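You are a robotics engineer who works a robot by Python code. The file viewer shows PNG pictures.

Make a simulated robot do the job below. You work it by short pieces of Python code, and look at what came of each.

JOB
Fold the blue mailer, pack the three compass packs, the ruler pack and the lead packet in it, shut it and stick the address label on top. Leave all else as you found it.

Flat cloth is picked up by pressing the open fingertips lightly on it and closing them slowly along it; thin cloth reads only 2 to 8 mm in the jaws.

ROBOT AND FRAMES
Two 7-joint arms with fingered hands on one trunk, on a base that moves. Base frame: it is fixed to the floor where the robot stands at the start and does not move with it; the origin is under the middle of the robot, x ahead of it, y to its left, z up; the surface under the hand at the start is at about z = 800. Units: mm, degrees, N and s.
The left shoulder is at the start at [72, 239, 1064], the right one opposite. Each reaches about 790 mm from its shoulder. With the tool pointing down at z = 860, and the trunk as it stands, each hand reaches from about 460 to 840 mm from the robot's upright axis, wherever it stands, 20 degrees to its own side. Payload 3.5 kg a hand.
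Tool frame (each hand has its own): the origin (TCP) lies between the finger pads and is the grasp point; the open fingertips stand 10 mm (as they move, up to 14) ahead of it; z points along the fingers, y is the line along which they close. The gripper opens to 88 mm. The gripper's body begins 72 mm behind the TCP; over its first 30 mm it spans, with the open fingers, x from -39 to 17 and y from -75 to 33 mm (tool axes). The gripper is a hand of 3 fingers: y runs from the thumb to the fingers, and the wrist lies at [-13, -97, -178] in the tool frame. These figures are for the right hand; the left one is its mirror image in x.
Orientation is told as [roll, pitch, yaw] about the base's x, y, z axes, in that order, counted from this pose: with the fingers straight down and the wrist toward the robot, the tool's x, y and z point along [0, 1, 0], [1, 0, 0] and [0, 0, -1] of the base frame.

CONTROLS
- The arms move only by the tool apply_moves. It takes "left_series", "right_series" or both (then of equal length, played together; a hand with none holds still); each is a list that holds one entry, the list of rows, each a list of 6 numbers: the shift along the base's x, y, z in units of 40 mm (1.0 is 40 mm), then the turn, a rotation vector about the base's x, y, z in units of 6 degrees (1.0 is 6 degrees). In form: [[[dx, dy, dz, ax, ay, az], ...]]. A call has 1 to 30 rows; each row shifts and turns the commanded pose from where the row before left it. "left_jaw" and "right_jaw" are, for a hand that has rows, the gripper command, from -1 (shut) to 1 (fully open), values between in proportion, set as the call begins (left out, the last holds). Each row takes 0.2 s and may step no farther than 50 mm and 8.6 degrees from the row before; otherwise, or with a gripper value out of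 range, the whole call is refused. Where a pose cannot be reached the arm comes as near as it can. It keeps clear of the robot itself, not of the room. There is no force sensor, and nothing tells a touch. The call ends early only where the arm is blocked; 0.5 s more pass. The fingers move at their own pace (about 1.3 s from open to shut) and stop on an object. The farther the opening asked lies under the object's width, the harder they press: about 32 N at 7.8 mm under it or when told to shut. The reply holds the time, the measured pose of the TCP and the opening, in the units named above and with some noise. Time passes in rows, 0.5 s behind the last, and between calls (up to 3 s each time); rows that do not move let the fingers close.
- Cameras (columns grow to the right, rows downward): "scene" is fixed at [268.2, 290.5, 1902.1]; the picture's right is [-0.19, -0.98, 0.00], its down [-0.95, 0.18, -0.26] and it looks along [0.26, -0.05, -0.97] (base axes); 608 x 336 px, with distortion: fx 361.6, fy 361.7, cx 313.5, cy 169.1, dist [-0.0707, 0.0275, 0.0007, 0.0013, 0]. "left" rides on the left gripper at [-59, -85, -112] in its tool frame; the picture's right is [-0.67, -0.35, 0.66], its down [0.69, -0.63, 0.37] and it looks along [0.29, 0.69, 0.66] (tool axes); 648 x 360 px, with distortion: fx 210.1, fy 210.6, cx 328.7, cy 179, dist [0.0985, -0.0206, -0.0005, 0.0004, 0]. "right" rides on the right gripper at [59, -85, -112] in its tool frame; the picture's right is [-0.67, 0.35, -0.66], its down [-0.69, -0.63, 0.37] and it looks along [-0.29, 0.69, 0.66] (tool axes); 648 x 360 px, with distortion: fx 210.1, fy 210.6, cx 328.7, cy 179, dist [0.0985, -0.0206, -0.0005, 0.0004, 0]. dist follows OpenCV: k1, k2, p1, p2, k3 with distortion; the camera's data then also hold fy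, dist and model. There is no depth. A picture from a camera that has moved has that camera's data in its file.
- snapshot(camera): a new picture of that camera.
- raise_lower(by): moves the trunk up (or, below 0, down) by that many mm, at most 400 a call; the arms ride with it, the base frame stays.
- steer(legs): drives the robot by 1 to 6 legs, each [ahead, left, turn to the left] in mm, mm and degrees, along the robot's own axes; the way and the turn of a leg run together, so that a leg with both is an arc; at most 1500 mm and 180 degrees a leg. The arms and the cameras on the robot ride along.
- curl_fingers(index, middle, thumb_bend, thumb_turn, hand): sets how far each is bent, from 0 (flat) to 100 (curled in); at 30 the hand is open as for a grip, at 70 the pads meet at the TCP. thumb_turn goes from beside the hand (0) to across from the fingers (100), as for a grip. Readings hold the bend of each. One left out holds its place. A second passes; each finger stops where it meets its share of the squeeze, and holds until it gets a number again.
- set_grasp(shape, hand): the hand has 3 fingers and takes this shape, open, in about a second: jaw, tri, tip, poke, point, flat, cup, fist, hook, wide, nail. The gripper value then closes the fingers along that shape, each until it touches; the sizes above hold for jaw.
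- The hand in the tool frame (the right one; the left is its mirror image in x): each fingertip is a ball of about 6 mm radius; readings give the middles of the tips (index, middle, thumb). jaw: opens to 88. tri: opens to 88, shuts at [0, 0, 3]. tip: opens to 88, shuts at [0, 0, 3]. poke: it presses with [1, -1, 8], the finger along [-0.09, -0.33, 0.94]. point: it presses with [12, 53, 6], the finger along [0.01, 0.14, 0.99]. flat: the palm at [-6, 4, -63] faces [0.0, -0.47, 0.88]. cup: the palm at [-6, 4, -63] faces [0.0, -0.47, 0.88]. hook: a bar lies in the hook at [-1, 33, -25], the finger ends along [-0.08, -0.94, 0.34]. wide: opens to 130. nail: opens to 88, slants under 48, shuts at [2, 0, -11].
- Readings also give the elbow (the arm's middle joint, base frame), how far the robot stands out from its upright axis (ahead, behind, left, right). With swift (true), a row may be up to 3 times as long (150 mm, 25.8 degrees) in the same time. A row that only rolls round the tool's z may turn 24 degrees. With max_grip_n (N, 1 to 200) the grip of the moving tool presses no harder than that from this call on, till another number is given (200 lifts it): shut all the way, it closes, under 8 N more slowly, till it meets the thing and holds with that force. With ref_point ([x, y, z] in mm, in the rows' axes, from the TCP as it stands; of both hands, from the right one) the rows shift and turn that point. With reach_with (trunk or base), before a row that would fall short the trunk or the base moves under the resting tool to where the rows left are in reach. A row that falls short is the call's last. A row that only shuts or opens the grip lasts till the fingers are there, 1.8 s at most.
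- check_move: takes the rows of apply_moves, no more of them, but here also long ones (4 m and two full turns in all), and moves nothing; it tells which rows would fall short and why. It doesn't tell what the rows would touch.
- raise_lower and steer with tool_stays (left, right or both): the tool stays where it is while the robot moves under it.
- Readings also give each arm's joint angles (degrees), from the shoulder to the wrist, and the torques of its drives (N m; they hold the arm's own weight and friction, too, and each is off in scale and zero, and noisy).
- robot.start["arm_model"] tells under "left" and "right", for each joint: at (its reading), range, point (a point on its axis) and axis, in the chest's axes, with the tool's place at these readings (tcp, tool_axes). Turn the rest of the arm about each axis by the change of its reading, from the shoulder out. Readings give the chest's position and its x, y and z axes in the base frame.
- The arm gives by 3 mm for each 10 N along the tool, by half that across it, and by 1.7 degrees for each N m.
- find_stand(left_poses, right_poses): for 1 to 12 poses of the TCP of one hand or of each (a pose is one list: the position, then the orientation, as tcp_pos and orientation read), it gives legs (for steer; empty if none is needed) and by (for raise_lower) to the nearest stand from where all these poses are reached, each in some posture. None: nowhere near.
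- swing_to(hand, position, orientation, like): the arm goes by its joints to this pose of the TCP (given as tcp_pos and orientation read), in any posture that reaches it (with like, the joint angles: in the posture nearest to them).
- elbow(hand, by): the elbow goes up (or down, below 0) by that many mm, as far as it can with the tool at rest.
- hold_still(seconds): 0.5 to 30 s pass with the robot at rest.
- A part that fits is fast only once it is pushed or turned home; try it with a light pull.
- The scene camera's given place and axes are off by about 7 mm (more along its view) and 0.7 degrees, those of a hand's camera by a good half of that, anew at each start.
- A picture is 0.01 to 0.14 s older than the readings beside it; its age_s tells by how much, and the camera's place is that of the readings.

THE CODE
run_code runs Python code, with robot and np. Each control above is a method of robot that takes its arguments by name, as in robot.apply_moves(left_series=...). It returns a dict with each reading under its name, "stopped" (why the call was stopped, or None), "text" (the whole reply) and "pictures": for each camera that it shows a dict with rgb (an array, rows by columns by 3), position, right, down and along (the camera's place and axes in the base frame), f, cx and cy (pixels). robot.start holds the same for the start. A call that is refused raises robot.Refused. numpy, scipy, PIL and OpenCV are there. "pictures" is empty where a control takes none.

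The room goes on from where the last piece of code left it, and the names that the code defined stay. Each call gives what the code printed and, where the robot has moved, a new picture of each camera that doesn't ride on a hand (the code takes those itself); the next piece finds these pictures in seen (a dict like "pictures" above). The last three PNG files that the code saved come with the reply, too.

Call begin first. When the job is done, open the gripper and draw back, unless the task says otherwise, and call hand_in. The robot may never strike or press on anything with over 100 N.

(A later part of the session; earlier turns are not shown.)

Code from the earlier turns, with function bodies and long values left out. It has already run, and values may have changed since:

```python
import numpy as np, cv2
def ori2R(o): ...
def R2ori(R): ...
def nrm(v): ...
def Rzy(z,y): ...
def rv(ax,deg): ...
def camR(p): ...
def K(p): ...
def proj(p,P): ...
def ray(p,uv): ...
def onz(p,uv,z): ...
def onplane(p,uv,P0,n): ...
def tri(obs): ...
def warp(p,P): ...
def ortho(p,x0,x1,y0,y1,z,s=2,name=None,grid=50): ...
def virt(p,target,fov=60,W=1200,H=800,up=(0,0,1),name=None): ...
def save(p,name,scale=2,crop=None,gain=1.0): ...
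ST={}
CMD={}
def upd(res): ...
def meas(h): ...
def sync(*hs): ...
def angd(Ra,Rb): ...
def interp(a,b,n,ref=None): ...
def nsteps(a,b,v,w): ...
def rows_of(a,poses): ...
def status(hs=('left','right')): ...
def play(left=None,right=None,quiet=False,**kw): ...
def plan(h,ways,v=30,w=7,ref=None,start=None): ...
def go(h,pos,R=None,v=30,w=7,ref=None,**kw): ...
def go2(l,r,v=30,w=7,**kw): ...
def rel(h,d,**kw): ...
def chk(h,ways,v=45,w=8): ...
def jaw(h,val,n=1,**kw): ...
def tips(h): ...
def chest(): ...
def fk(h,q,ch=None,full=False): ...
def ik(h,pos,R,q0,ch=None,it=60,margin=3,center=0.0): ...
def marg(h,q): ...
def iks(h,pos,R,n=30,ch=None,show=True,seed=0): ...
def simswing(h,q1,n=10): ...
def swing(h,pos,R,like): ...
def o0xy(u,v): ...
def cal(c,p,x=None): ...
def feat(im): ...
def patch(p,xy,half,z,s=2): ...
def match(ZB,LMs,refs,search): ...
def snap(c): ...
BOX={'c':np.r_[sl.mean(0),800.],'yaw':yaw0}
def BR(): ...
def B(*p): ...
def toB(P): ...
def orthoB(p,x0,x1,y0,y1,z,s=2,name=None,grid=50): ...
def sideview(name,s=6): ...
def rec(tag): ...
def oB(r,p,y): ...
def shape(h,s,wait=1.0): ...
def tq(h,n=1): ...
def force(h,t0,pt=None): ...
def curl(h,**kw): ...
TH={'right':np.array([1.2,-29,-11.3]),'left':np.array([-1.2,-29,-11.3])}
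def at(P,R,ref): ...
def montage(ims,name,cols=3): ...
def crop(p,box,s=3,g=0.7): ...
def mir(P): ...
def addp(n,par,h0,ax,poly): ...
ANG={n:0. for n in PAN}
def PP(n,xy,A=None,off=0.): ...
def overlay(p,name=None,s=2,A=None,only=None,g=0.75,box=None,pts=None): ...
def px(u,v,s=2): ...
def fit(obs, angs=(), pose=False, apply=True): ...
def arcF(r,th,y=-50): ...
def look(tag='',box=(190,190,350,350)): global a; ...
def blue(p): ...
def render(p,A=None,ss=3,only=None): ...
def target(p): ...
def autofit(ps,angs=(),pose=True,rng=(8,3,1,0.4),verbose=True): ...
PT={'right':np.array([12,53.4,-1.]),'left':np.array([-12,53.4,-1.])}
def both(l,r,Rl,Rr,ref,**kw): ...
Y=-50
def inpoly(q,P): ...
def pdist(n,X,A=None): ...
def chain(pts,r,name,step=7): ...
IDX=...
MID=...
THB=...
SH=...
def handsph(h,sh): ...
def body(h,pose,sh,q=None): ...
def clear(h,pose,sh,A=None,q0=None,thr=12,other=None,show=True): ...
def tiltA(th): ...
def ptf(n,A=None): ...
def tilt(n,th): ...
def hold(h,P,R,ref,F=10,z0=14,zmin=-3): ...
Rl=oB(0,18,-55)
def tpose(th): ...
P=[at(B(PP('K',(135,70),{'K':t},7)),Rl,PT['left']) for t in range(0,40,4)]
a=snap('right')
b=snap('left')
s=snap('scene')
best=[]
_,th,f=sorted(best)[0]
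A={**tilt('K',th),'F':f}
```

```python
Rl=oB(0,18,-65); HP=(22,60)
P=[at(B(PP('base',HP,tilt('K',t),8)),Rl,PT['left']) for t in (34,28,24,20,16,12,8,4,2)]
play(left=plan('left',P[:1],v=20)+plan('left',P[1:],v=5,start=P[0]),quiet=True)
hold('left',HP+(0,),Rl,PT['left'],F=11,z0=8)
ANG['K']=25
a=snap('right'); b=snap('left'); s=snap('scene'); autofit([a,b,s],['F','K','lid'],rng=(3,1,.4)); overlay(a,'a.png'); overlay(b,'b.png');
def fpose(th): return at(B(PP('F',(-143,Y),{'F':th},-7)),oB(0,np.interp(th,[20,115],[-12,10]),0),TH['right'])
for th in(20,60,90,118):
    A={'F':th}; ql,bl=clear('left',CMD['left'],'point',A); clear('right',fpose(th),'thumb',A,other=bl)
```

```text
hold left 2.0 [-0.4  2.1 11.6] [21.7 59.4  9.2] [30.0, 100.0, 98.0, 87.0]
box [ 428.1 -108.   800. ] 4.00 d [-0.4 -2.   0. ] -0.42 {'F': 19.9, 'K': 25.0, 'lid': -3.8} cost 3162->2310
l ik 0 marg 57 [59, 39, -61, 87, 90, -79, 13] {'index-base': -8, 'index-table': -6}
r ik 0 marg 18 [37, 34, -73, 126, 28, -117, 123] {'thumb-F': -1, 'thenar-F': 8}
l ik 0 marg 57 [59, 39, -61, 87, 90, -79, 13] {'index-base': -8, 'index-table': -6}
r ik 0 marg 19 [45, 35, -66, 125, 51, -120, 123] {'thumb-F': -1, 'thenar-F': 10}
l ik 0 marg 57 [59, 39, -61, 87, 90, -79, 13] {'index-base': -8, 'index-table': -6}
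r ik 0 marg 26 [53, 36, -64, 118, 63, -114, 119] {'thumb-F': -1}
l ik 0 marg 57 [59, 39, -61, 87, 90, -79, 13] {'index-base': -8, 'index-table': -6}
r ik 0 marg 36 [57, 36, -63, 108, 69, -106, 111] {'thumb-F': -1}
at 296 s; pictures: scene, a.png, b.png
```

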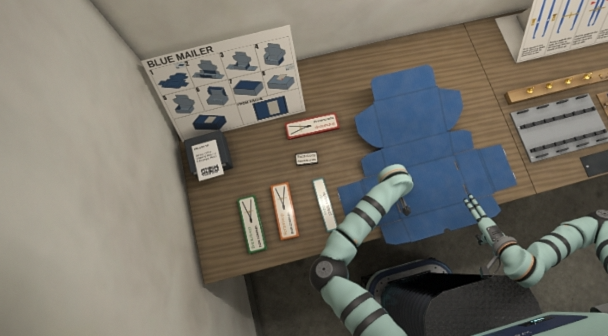

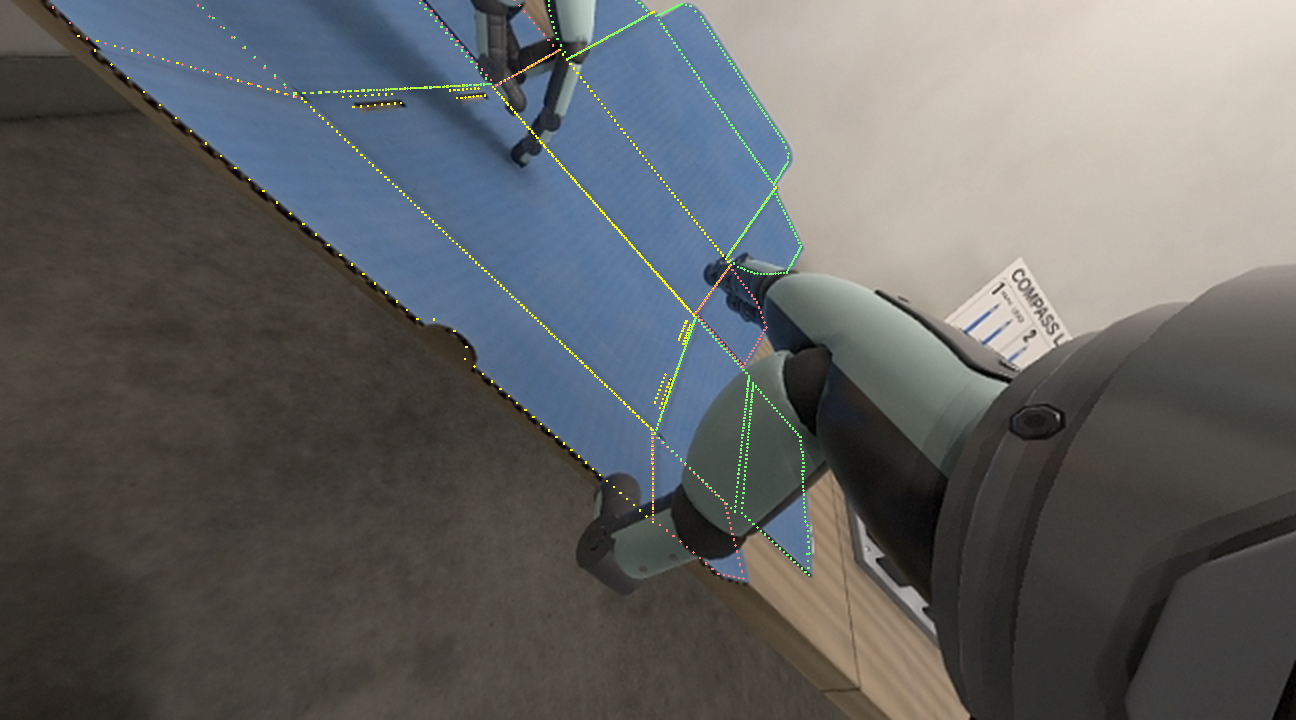

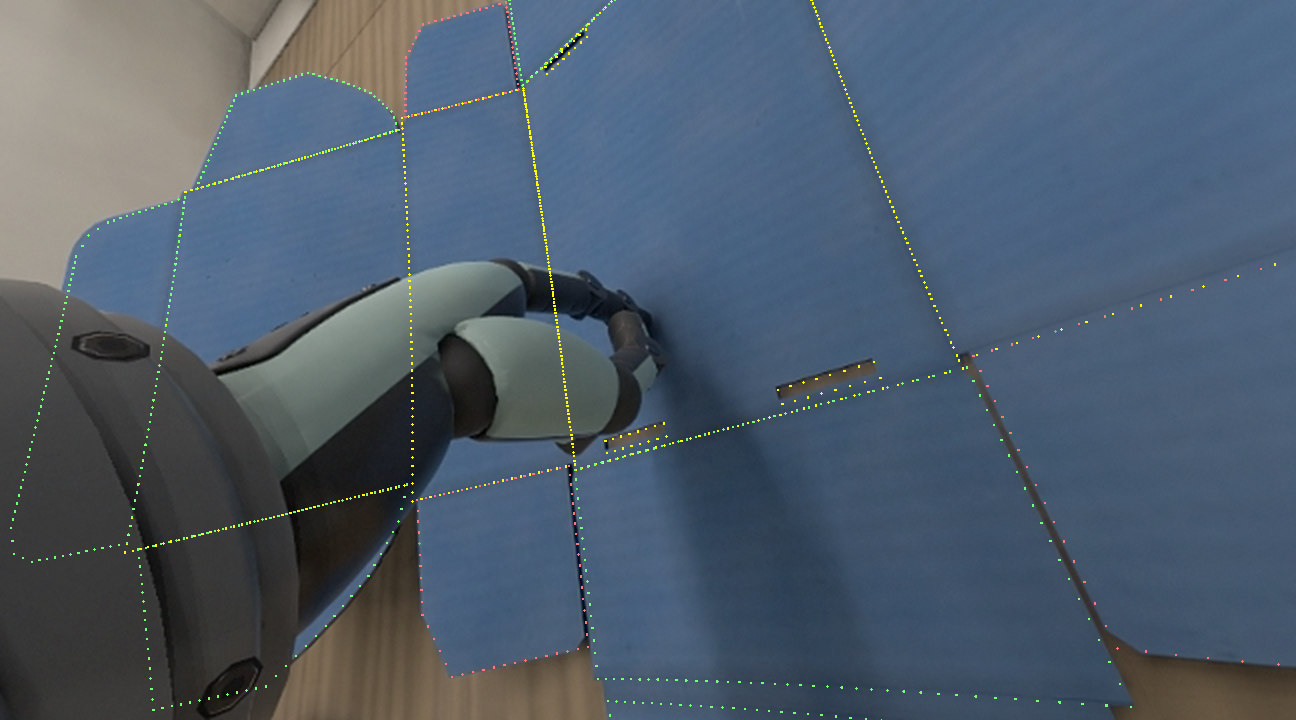

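```python
Y=20
def fpose(th,r=65.5): return at(B(PP('F',(-77.5-r,Y),{'F':th},-7)),oB(0,np.interp(th,[20,125],[-10,8]),-8),TH['right'])
for th in(10,60,90,128):
    A={'F':max(th,20)}; ql,bl=clear('left',CMD['left'],'point',A,show=False); clear('right',fpose(th),'thumb',A,other=bl,thr=15)
```

```text
r ik 0 marg 32 [33, 15, -69, 112, 28, -128, 127] {'thumb-F': 2, 'thenar-F': 0}
r ik 0 marg 27 [39, 14, -59, 114, 47, -137, 127] {'thumb-F': -1, 'thenar-F': 9}
r ik 0 marg 32 [49, 18, -59, 109, 60, -132, 129] {'thumb-F': -1}
r ik 0 marg 43 [57, 20, -60, 97, 65, -118, 121] {'thumb-F': -1}
at 296 s; pictures: none, as the robot has not moved
```

```python
R_=fpose(20)[1]
go('right',*at(B(-180,Y,50),R_,TH['right']),v=20,quiet=True)
go('right',*at(B(-175,Y,12),R_,TH['right']),v=15,quiet=True)
go('right',*fpose(17),v=8,quiet=True)
t0=tq('right'); ims=[]
for ths in (range(22,61,4),range(64,93,4),range(96,113,4),range(116,129,4)):
    play(right=plan('right',[fpose(t) for t in ths],v=6),quiet=True); print(ths[-1],force('right',t0),toB(tips('right')[2]),toB(tips('left')[0]))
    b=snap('left'); ims.append(overlay(b,A={'F':ths[-1]-3},s=1.1))
play(right=plan('right',[fpose(t) for t in range(124,60,-6)],v=8),quiet=True)
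montage(ims,'a.png',2); ANG['F']=90
a=snap('right'); b=snap('left'); overlay(a,'b.png'); overlay(b,'c.png');
```

```text
58 [-3.1 -2.  -2.2] [-120.    18.    52.4] [23.4 62.  10.1]
92 [-2.9 -1.4 -1. ] [-86.   18.6  66.3] [23.6 62.   9.1]
112 [-1.9 -0.2 -1.5] [-62.4  17.   64.8] [24.2 62.3  8.8]
128 [-3.2 -0.8 -0.9] [-47.4  19.2  59.2] [23.4 62.5  8.7]
at 311 s; pictures: scene, a.png, b.png, c.png
```

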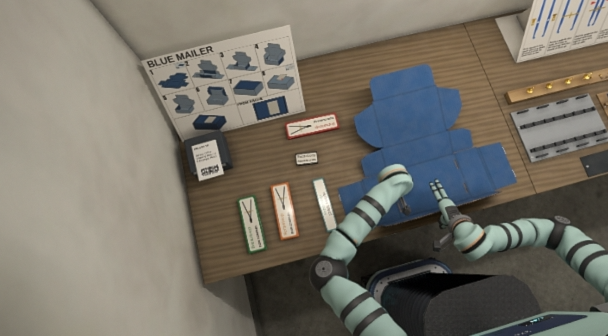

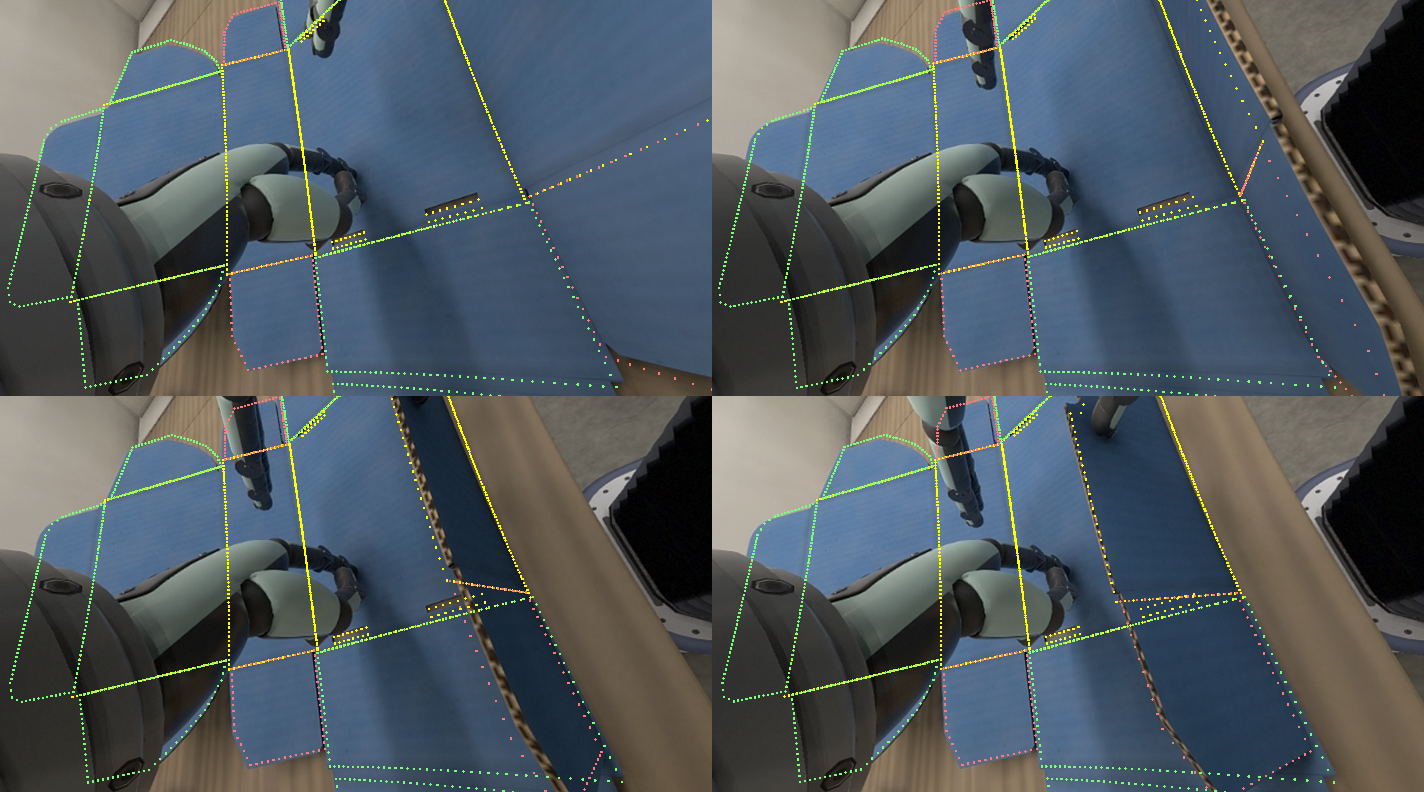

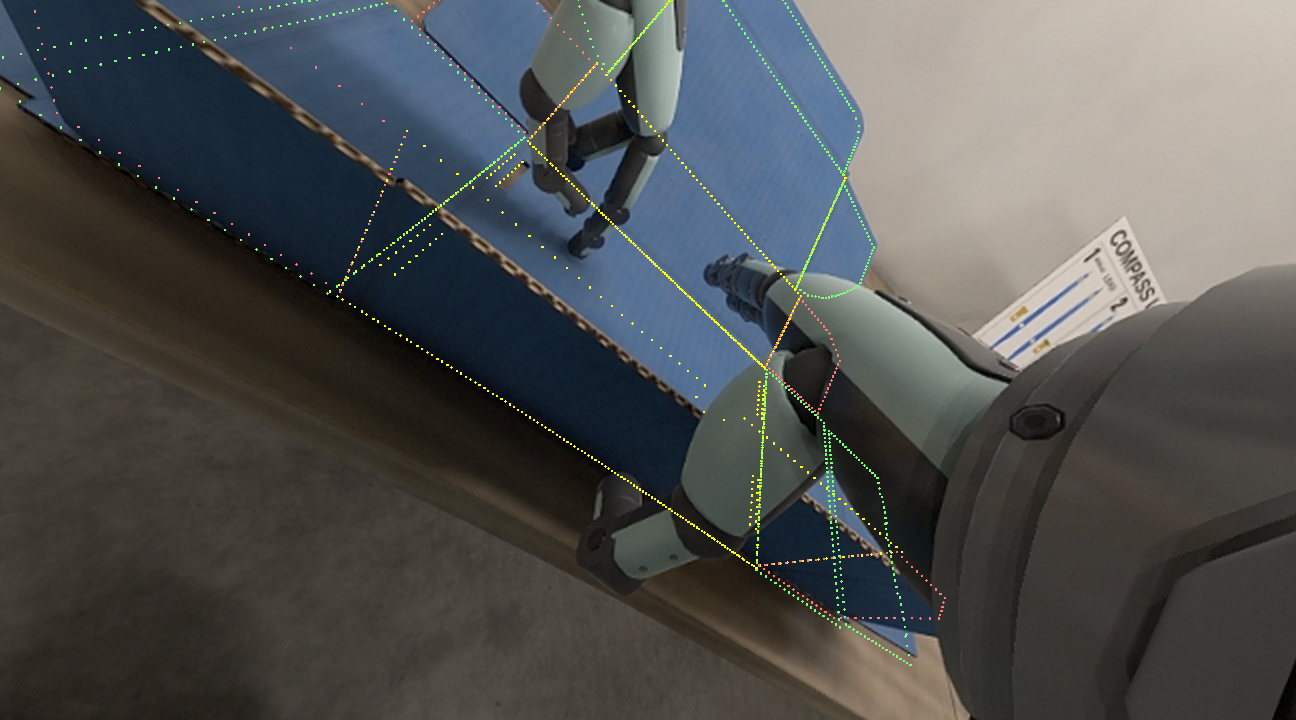

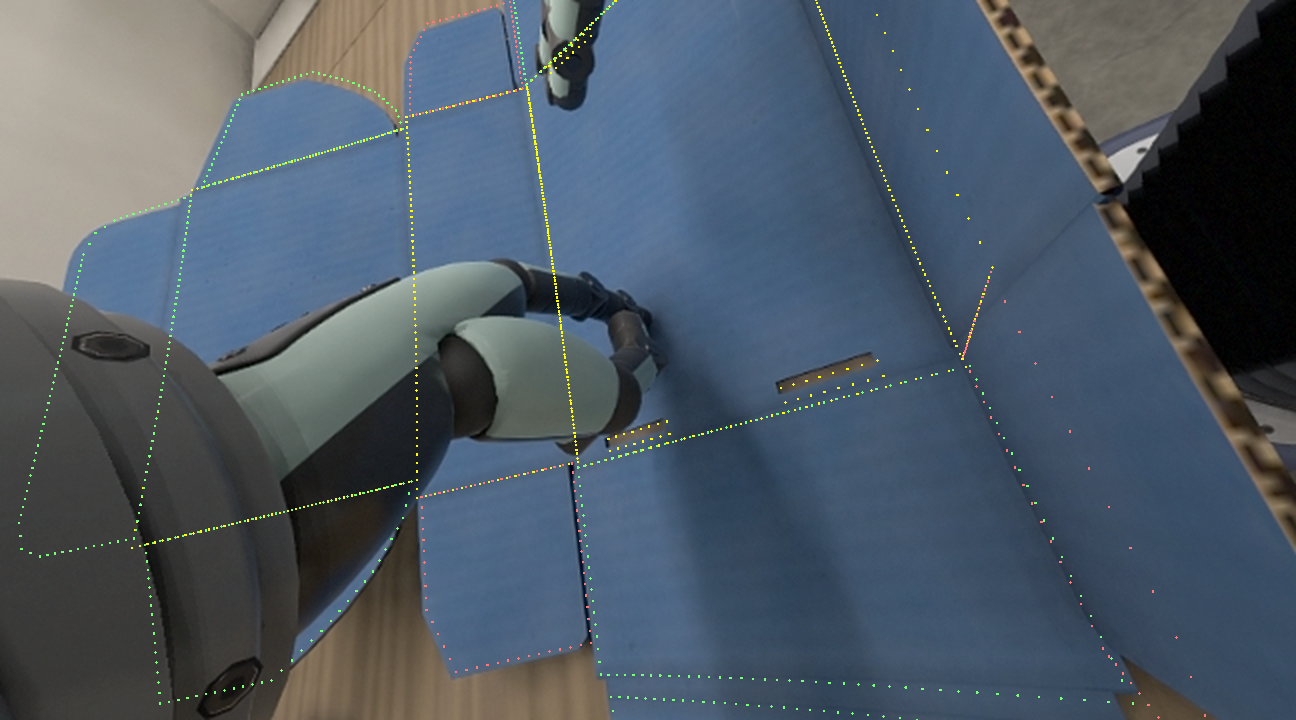

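```python
fit([(a,'F',(-157,116.5),px(403,183)),(b,'F',(-157,116.5),px(1107,192)),(b,'base',(-41,113),px(826,373)),(b,'base',(41,113),px(638,434)),(b,'eKL',(80.5,188.5),px(590,648)),(b,'eKR',(80.5,-188.5),px(502,8)),(a,'SL',(-78.5,199.5),px(17,105)),(a,'IR',(-71.5,-284),px(917,657))],['F'],pose=True)
for th in(135,145):
    A={'F':th}; ql,bl=clear('left',CMD['left'],'point',A); clear('right',fpose(th+3),'thumb',A,other=bl,thr=15)
play(right=plan('right',[fpose(t) for t in range(72,129,4)],v=8),quiet=True)
upd(robot.hold_still(seconds=12))
play(right=plan('right',[fpose(t) for t in range(124,60,-6)],v=8),quiet=True)
b=snap('left'); overlay(b,'c.png');
```

```text
{'F': 80.1} dpose [ 3.1 -3.2  1.4] res [-5.2 -3.2 -1.4 -1.7 -0.6 -1.  -0.3 -1.4  1.9 -4.8  0.3  0.1  0.   1.1 -2.9 -3.1]
l ik 0 marg 56 [59, 39, -61, 88, 90, -80, 14] {'index-base': -8, 'index-table': -6}
r ik 0 marg 41 [54, 18, -56, 95, 60, -116, 114] {'thumb-F': -4}
l ik 0 marg 56 [59, 39, -61, 88, 90, -80, 14] {'index-base': -8, 'thumb-F': 9, 'thenar-F': 10, 'index-table': -6}
r ik 0 marg 41 [54, 18, -57, 92, 59, -112, 112] {'thumb-F': -4, 'middle-K': 13}
at 329 s; pictures: scene, c.png
```

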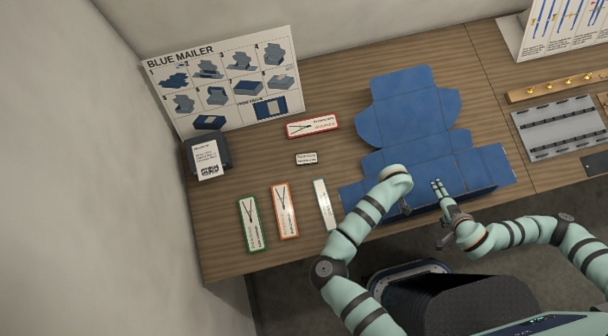

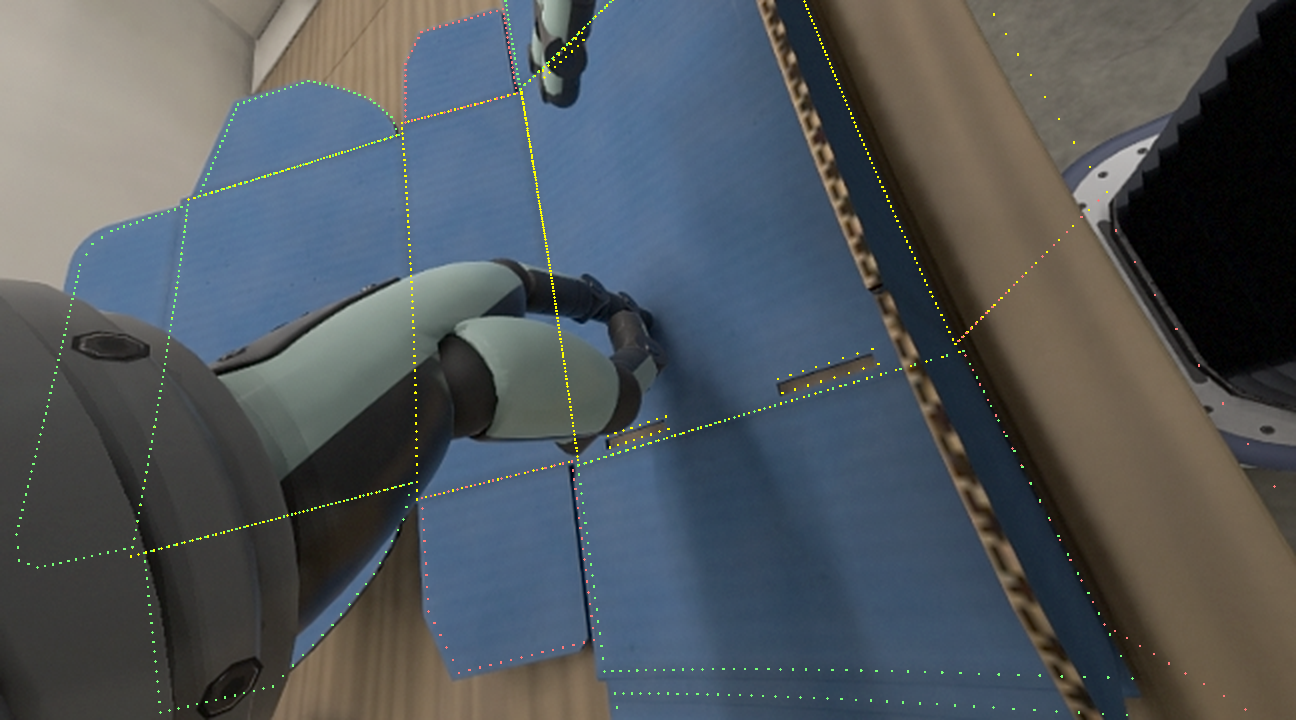

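```python
fit([(b,'F',(-157,116.5),px(876,287))],['F'])
upd(robot.hold_still(seconds=20))
b=snap('left'); overlay(b,'c.png'); a=snap('right'); overlay(a,'a.png');
```

```text
{'F': 100.1} dpose  res [-0.7 -1.5]
at 349 s; pictures: scene, c.png, a.png
```

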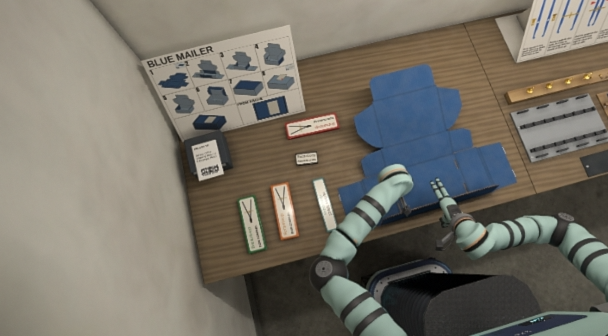

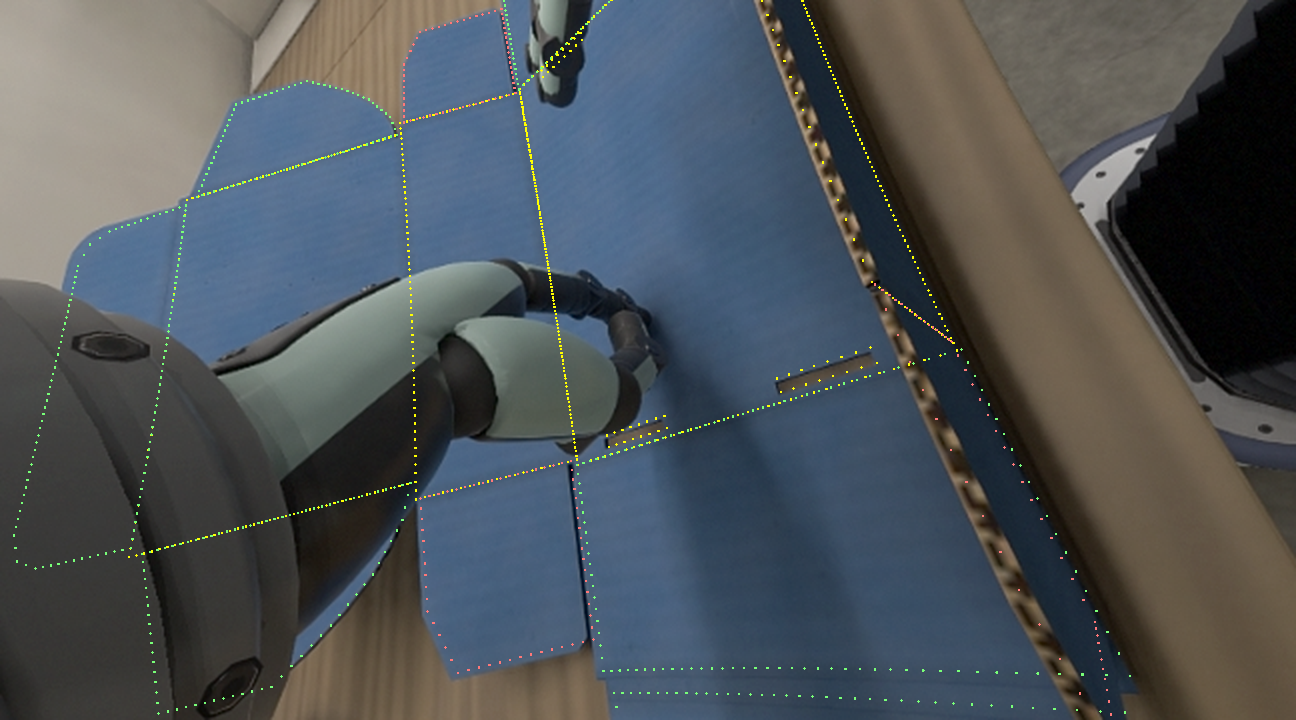

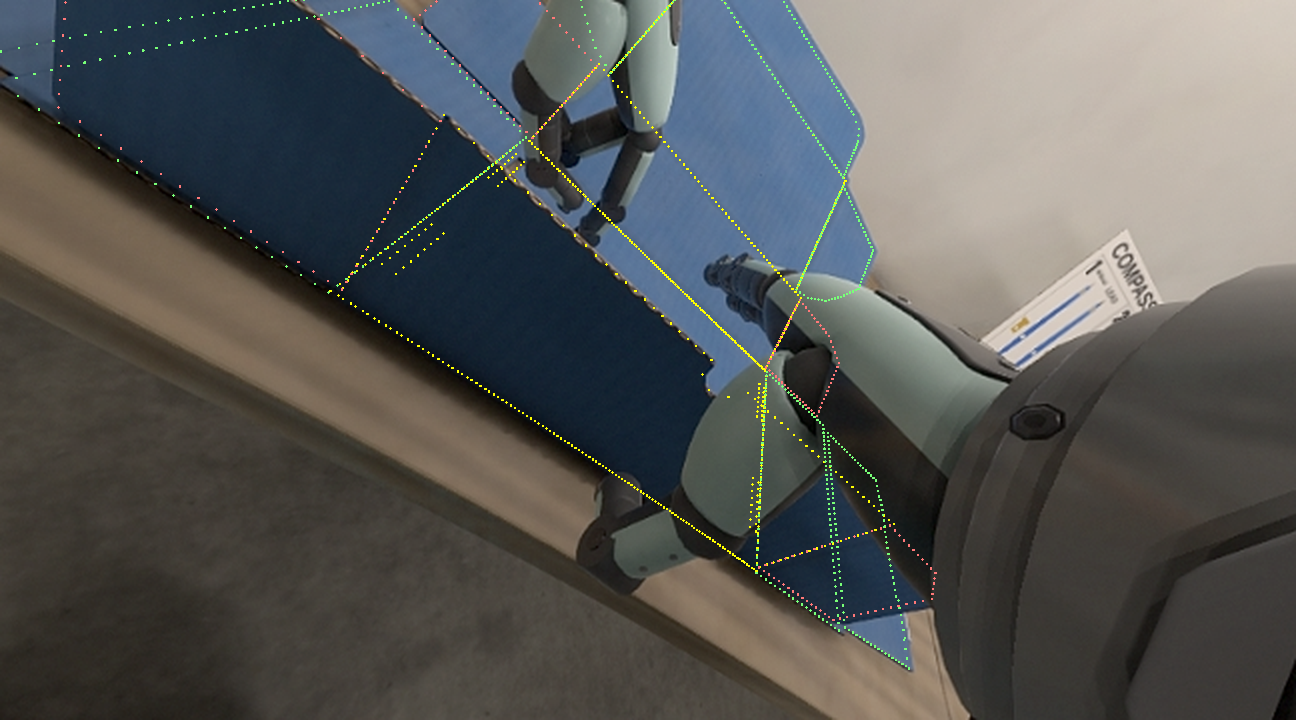

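```python
IP={'right':np.array([2,-50,-16.]),'left':np.array([-2,-50,-16.])}
Rb=oB(0,5,-15); Yb=5
def gpose(th): return at(B(PP('F',(-77.5-58,Yb+15),{'F':th},8)),Rb,IP['right'])
ql,bl=clear('left',CMD['left'],'point',show=False)
p0=gpose(106); clear('right',p0,'thumb',other=bl); clear('right',gpose(66),'thumb',{'F':66},other=bl)
go('right',CMD['right'][0]+[0,0,55],quiet=True)
go('right',p0[0]+[0,0,55],Rb,quiet=True); go('right',*p0,v=12,quiet=True)
play(right=plan('right',[gpose(t) for t in range(102,65,-4)],v=6),quiet=True)
upd(robot.hold_still(seconds=12))
b1=snap('left')
play(right=plan('right',[gpose(t) for t in range(70,104,6)],v=8),quiet=True)
rel('right',[0,0,60],v=20)
b=snap('left'); ANG['F']=91; overlay(b,'c.png'); overlay(b1,'a.png',A={'F':68});
```

```text
r ik 0 marg 39 [50, 16, -54, 96, 56, -122, 121] {'thumb-F': 6, 'thenar-F': 9}
r ik 0 marg 31 [43, 14, -52, 104, 56, -133, 125] {'thumb-F': 0}
right pos [ 416.9 -108.2  897. ] ori [ 0.1  4.6 -9.6] err [-0.5 -1.3  0.7] aerr [ 0.  -0.4  0. ] w 96.1 q [49, 12, -44, 104, 66, -144, 126]
at 370 s; pictures: scene, c.png, a.png
```

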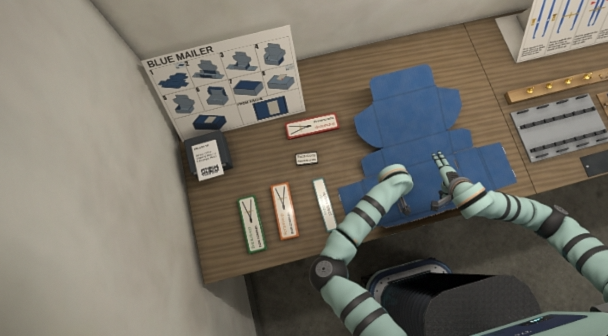

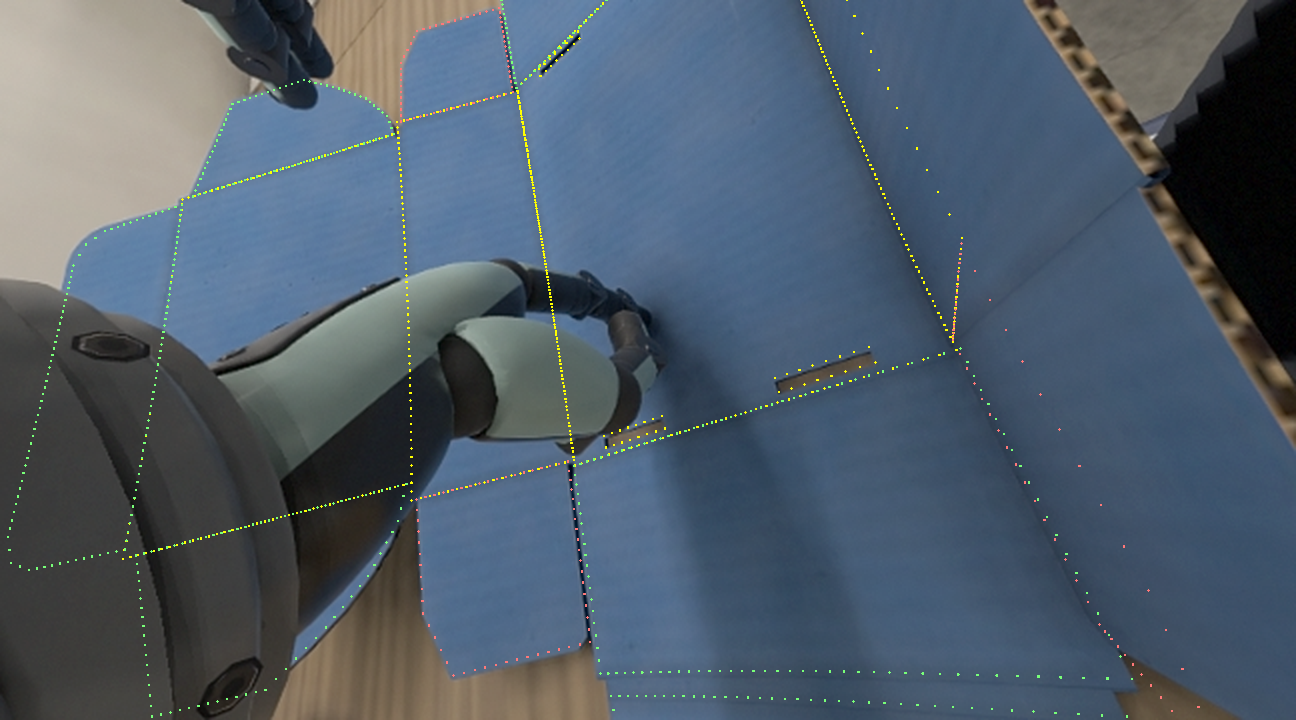

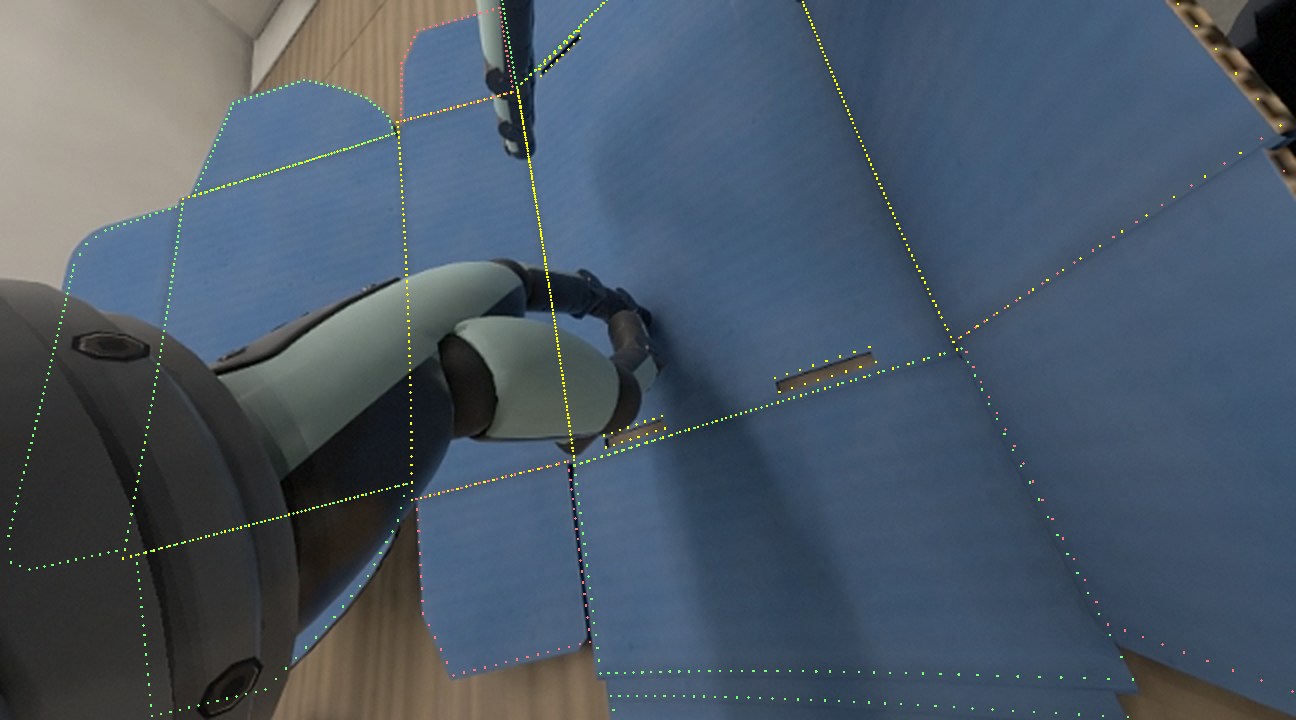

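```python
fit([(b,'F',(-157,116.5),px(1157,176))],['F'])
def measF():
    b=snap('left'); im=b['rgb'].astype(np.float32); sc=[]
    f=(im[...,0]-im[...,2])/(im.sum(-1)+20)
    for th in np.arange(70,110,.5):
        uv=np.array([proj(b,B(PP('F',(-157,y),{'F':th}))) for y in np.linspace(70,116,24)]+[proj(b,B(PP('eFL',(-155+(y-116.5)*3/47.5,y),{'F':th}))) for y in np.linspace(118,140,12)]).astype(np.float32)
        g=cv2.remap(cv2.Laplacian(cv2.GaussianBlur(im[...,0],(0,0),1.0),cv2.CV_32F).__abs__(),uv[None,:,0],uv[None,:,1],cv2.INTER_LINEAR)
        sc.append((g.mean(),th))
    s_=np.convolve([x[0] for x in sc],np.ones(3)/3,'same'); th=sc[int(np.argmax(s_))][1]; ANG['F']=th; print('F=',th); return b
measF()
p=fpose(68); go('right',p[0]+[0,0,70],p[1],quiet=True); go('right',*p,v=15,quiet=True)
def pushF(th,T):
    play(right=plan('right',[fpose(t) for t in np.linspace(72,th,10)],v=8),quiet=True); upd(robot.hold_still(seconds=T))
    play(right=plan('right',[fpose(t) for t in np.linspace(th,70,8)],v=8),quiet=True); return measF()
b=pushF(113,12); overlay(b,'c.png');
```

```text
{'F': 76.7} dpose  res [-1.7 -5. ]
F= 77.0
F= 88.0
at 390 s; pictures: scene, c.png
```

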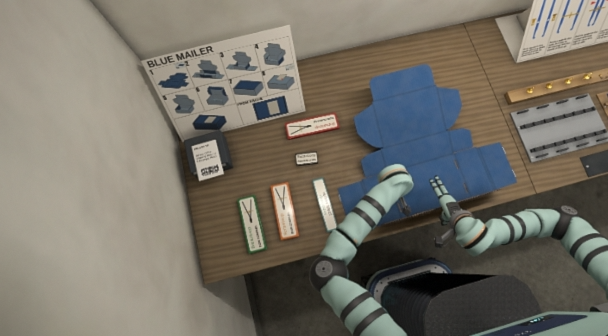

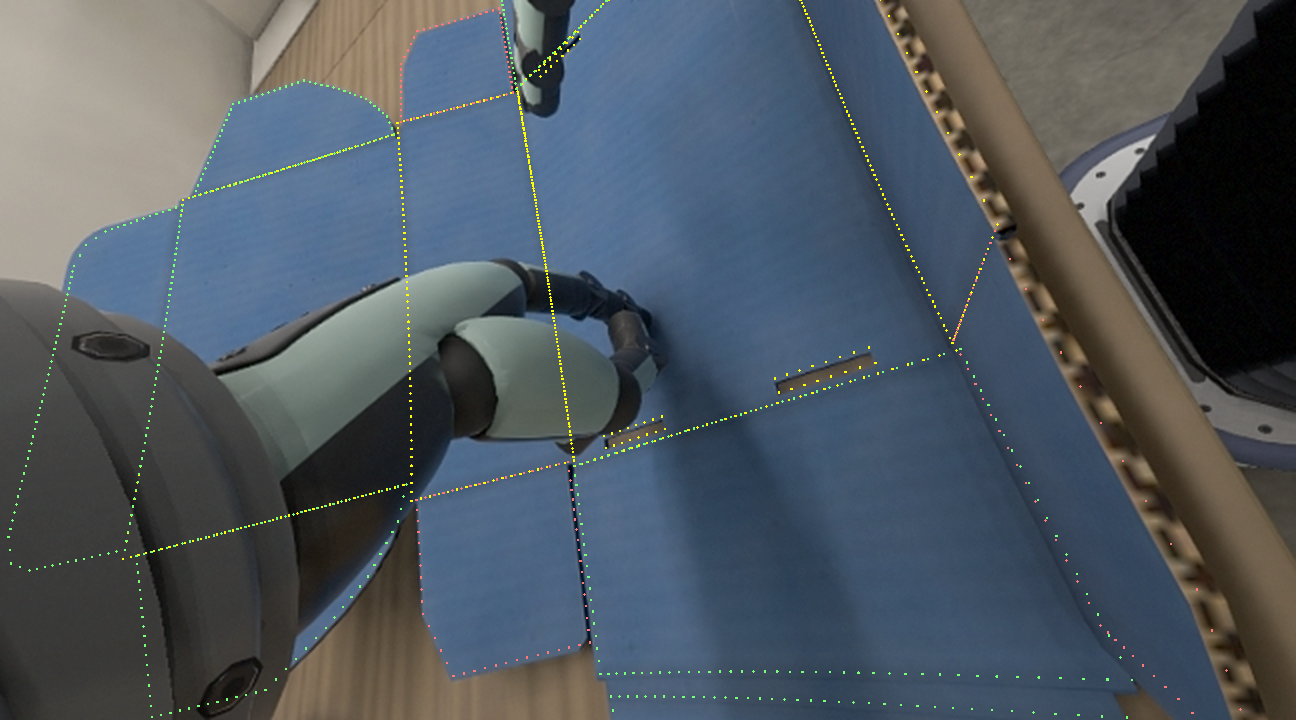

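```python
b=pushF(116,10)
go('right',CMD['right'][0]+[0,0,70],quiet=True)
go('right',B(-60,-150,170),oB(0,0,30))
shape('right','jaw',1.5); jaw('right',-0.15,n=5,quiet=True); print(ST['right_bend'],ST['right_fingertips'],ST['right_grip_width'])
IDX['j35']=[(8,24,-65),(7,33,-26),(6,30,-8),(5,24,3)]; MID['j35']=[(-9,24,-65),(-9,39,-28),(-9,32,-8),(-9,24,3)]; THB['j35']=[(3,-38,-42),(1,-33,-13),(0,-24,3)]; SH['j35']=('j35',)*3
FT={'right':np.array([-2,24,3.]),'left':np.array([2,24,3.])}
def kpose(th,phi,r=150,yy=-128,lag=0):
    A={'K':th,'lid':0}; R,t=ptf('K',A); Rl_=rv([0,-1,0],th-lag)
    z=Rl_@np.array([np.sin(np.radians(phi)),np.cos(np.radians(phi)),0]); y=Rl_@np.array([0,0,-1.])
    return at(B(PP('lid',(77.5+r,yy),A,-7)),BR()@Rzy(z,y),FT['right'])
cp,cR=chest()
for dx in(0,100):
  print('dx',dx); q=np.array(ST['right_joint angles'])
  for th,phi in((20,35),(45,25),(70,10),(95,0),(125,-10)):
    p=kpose(th,phi); q,e=ik('right',*p,q,ch=(cp+BR()@[dx,0,0],cR),center=10); print(th,phi,round(e),q.round(),round(marg('right',q)))
```

```text
F= 88.0
right pos [ 383.6 -268.1  970.4] ori [ 0.3 -0.3 35.3] err [-1.9 -2.   0.4] aerr [ 0.4 -0.1 -0.1] w 96.5 q [35, 51, -21, 133, 85, -105, 62]
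right jaw [30.0, 30.0, 29.0, 97.0] [[5.5, 49.4, 1.7], [-9.2, 49.6, 3.2], [-0.2, -50.0, 1.4]] 83.3
[53.0, 53.0, 54.0, 100.0] [[4.9, 23.9, 2.2], [-8.9, 23.8, 2.4], [0.2, -24.3, 3.8]] 36.3
dx 0
20 35 0 [ 47.  15.   2.  44.  91. -57. 103.] 38
45 25 0 [ 39.  13.   9.  59.  99. -62.  78.] 36
70 10 0 [ 32.  12.  12.  73. 106. -71.  56.] 35
95 0 0 [ 22.   9.  13.  87. 112. -73.  30.] 32
125 -10 0 [ 10.   3.  16.  92. 126. -80. -10.] 26
dx 100
20 35 0 [ 25.  18.  -4.  81.  83. -58. 123.] 41
45 25 0 [ 19.  19.  -1.  90.  98. -55.  90.] 42
70 10 0 [ 13.  18.   3.  99. 107. -62.  62.] 41
95 0 0 [  3.  13.   7. 108. 115. -66.  31.] 36
125 -10 0 [ -8.   5.  10. 109. 131. -77. -12.] 28
at 412 s; pictures: scene
```

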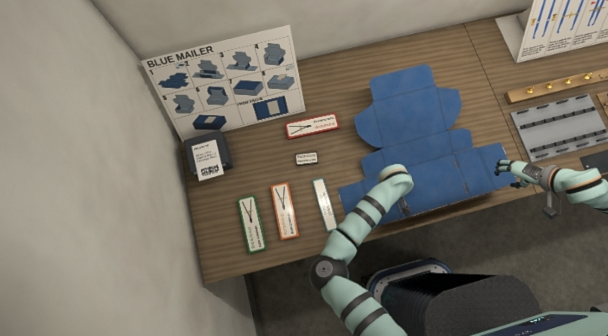

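```python
print(ST['right_elbow'],ST['left_elbow'])
r=upd(robot.elbow(hand='right',by=150)); print(ST['right_elbow'],ST['right_joint angles']); status(['right'])
ANG['lid']=0
ql,bl=clear('left',CMD['left'],'point',{'K':100,'lid':8})
q=None
for th,phi in((20,35),(45,25),(70,10),(95,0),(125,-10)):
    q,_=clear('right',kpose(th,phi),'j35',{'K':th},q0=q,other=bl,thr=15); print(fk('right',q,full=True)[2][[3,5]].round())
```

```text
[189.4, -560.5, 1017.6] [228.2, 261.1, 1052.0]
[207.2, -604.1, 1162.0] [59.0, 75.3, -54.4, 134.1, 77.4, -71.8, 67.1]
right pos [ 383.5 -268.1  970.5] ori [ 0.2 -0.3 35.2] err [-2.  -2.   0.5] aerr [ 0.3 -0.1 -0.2] w 36.4 q [59, 75, -54, 134, 77, -72, 67]
l ik 0 marg 56 [59, 39, -61, 88, 90, -79, 13] {'index-base': -8, 'wrist-lid': 2, 'forearm-lid': 6, 'wrist-T': 6, 'forearm-T': 10, 'wrist-dL': -23, 'palm-dL': 8, 'forearm-dL': -19, 'index-table': -6}
r ik 0 marg 41 [51, 28, -34, 44, 123, -39, 97] {'middle-lid': 9, 'index-dR': -1, 'middle-dR': -1}
[[ 261. -436. 1001.]
 [ 530. -373.  921.]]
r ik 0 marg 46 [40, 25, -14, 60, 118, -47, 72] {'middle-lid': 10, 'index-dR': -1, 'palm-dR': 14, 'middle-dR': -1}
[[ 219. -446.  959.]
 [ 500. -393.  927.]]
r ik 0 marg 45 [31, 22, -3, 73, 116, -58, 51] {'index-lid': 14, 'middle-lid': 12, 'index-dR': -1, 'palm-dR': 12, 'middle-dR': -1}
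[[ 182. -448.  931.]
 [ 467. -413.  941.]]
r ik 0 marg 39 [21, 16, 6, 87, 117, -65, 26] {'index-lid': 13, 'middle-lid': 13, 'index-dR': -1, 'palm-dR': 11, 'middle-dR': -1}
[[ 127. -432.  897.]
 [ 412. -423.  930.]]
r ik 0 marg 28 [10, 5, 14, 92, 127, -78, -11] {'index-lid': 12, 'middle-lid': 14, 'index-dR': -1, 'palm-dR': 8, 'middle-dR': -1}
[[  62. -390.  873.]
 [ 347. -428.  876.]]
at 413 s; pictures: scene
```

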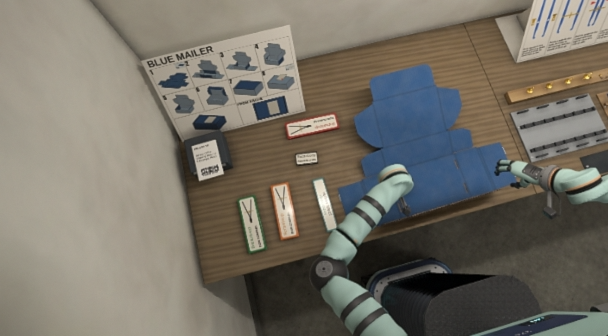

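```python
def phi(th): return np.interp(th,[20,45,70,95,125],[35,22,5,-12,-30])
def kp(th): return kpose(th,phi(th))
p=kp(18); pre=(p[0]-p[1][:,2]*75,p[1])
ANG.update(K=25,lid=-3.8)
clear('right',pre,'j35'); 
go('right',pre[0]+[0,0,60],pre[1]); go('right',*pre,v=15)
a=snap('right'); overlay(a,'a.png')
go('right',*p,v=12)
a=snap('right'); overlay(a,'b.png');
```

```text
r ik 0 marg 36 [43, 37, -34, 53, 128, -42, 97] {'index-table': 9, 'palm-table': 6, 'middle-table': -1}
right pos [ 620.1 -289.9  910.2] ori [123.9  72.2   4.4] err [-2.3 -2.8  0.1] aerr [-0.4  0.2  0.1] w 36.4 q [48, 51, -48, 69, 132, -33, 106]
right pos [ 621.  -290.9  853.4] ori [122.7  72.    3.4] err [-1.4 -3.8  3.3] aerr [-0.7 -0.1  0.2] w 34.6 q [45, 41, -42, 56, 135, -38, 94]
right pos [ 656.5 -224.   863.3] ori [123.6  72.1   4.3] err [-0.9 -1.9 -0. ] aerr [-0.4  0.1  0.3] w 37.3 q [54, 33, -47, 46, 134, -35, 95]
at 422 s; pictures: scene, a.png, b.png
```

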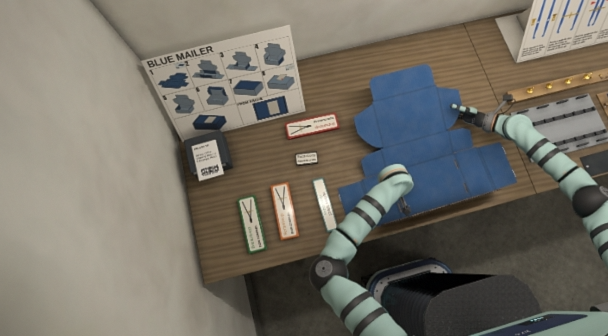

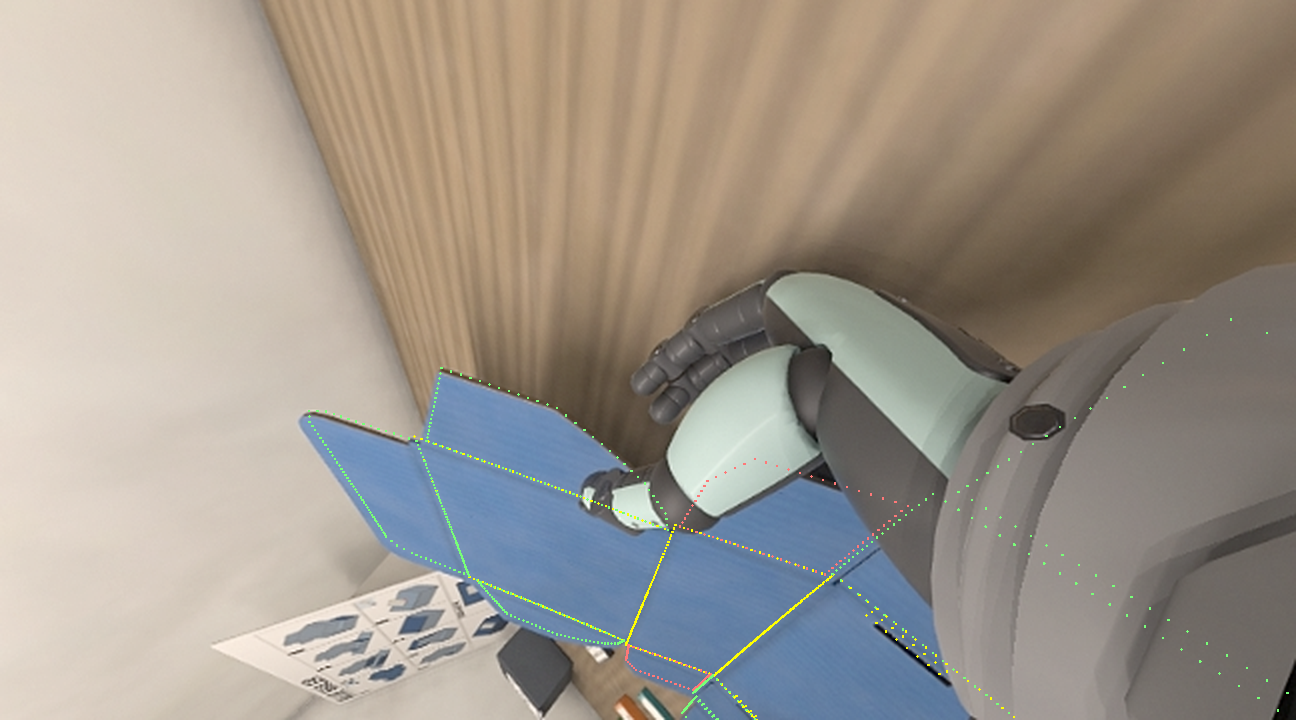

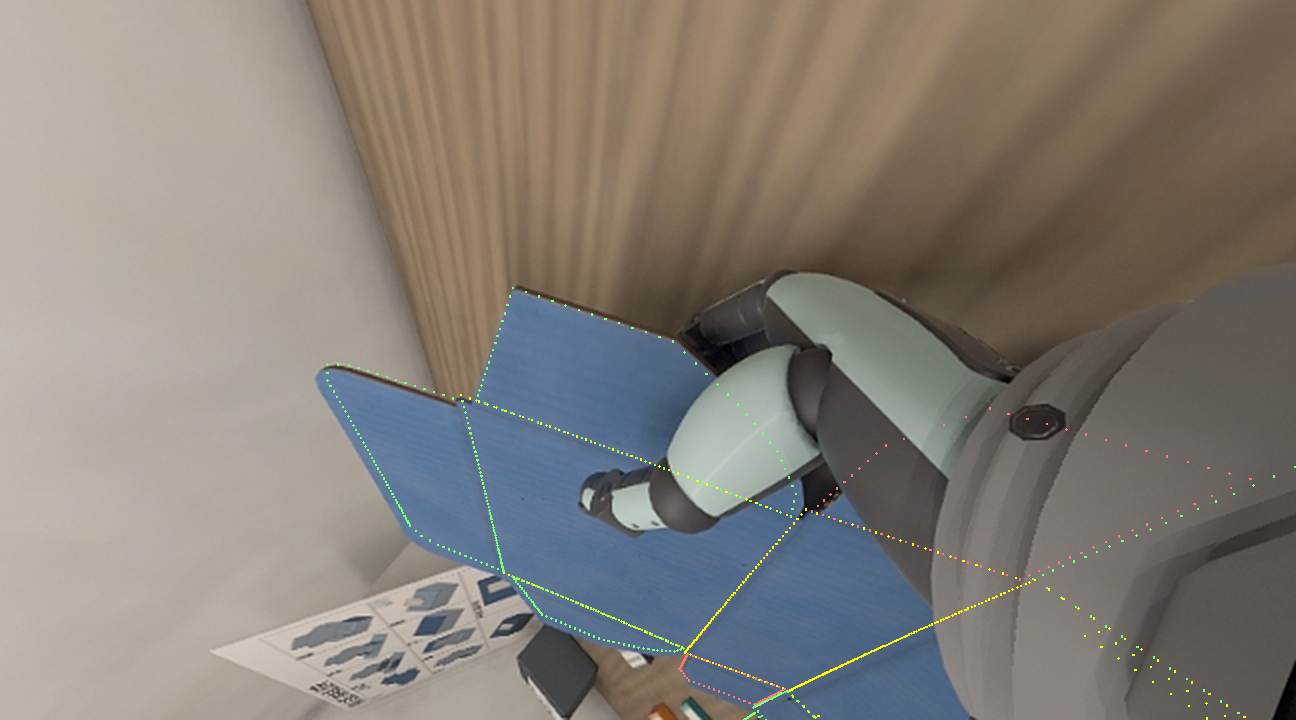

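```python
play(right=[kp(t) for t in np.arange(20,61,1.5)],quiet=True)
b1=snap('left')
play(right=[kp(t) for t in np.arange(61,86,1.)]); upd(robot.hold_still(seconds=8))
a=snap('right'); b=snap('left'); ANG.update(K=78,lid=8); overlay(a,'a.png'); overlay(b,'b.png');
```

```text
right pos [ 516.  -237.6  957. ] ori [84.9  4.9  5.1] err [-0.9 -3.1  3. ] aerr [ 0.1 -0.1 -0.3] w 37.1 q [28, 40, -18, 88, 124, -42, 32]
at 441 s; pictures: scene, a.png, b.png
```

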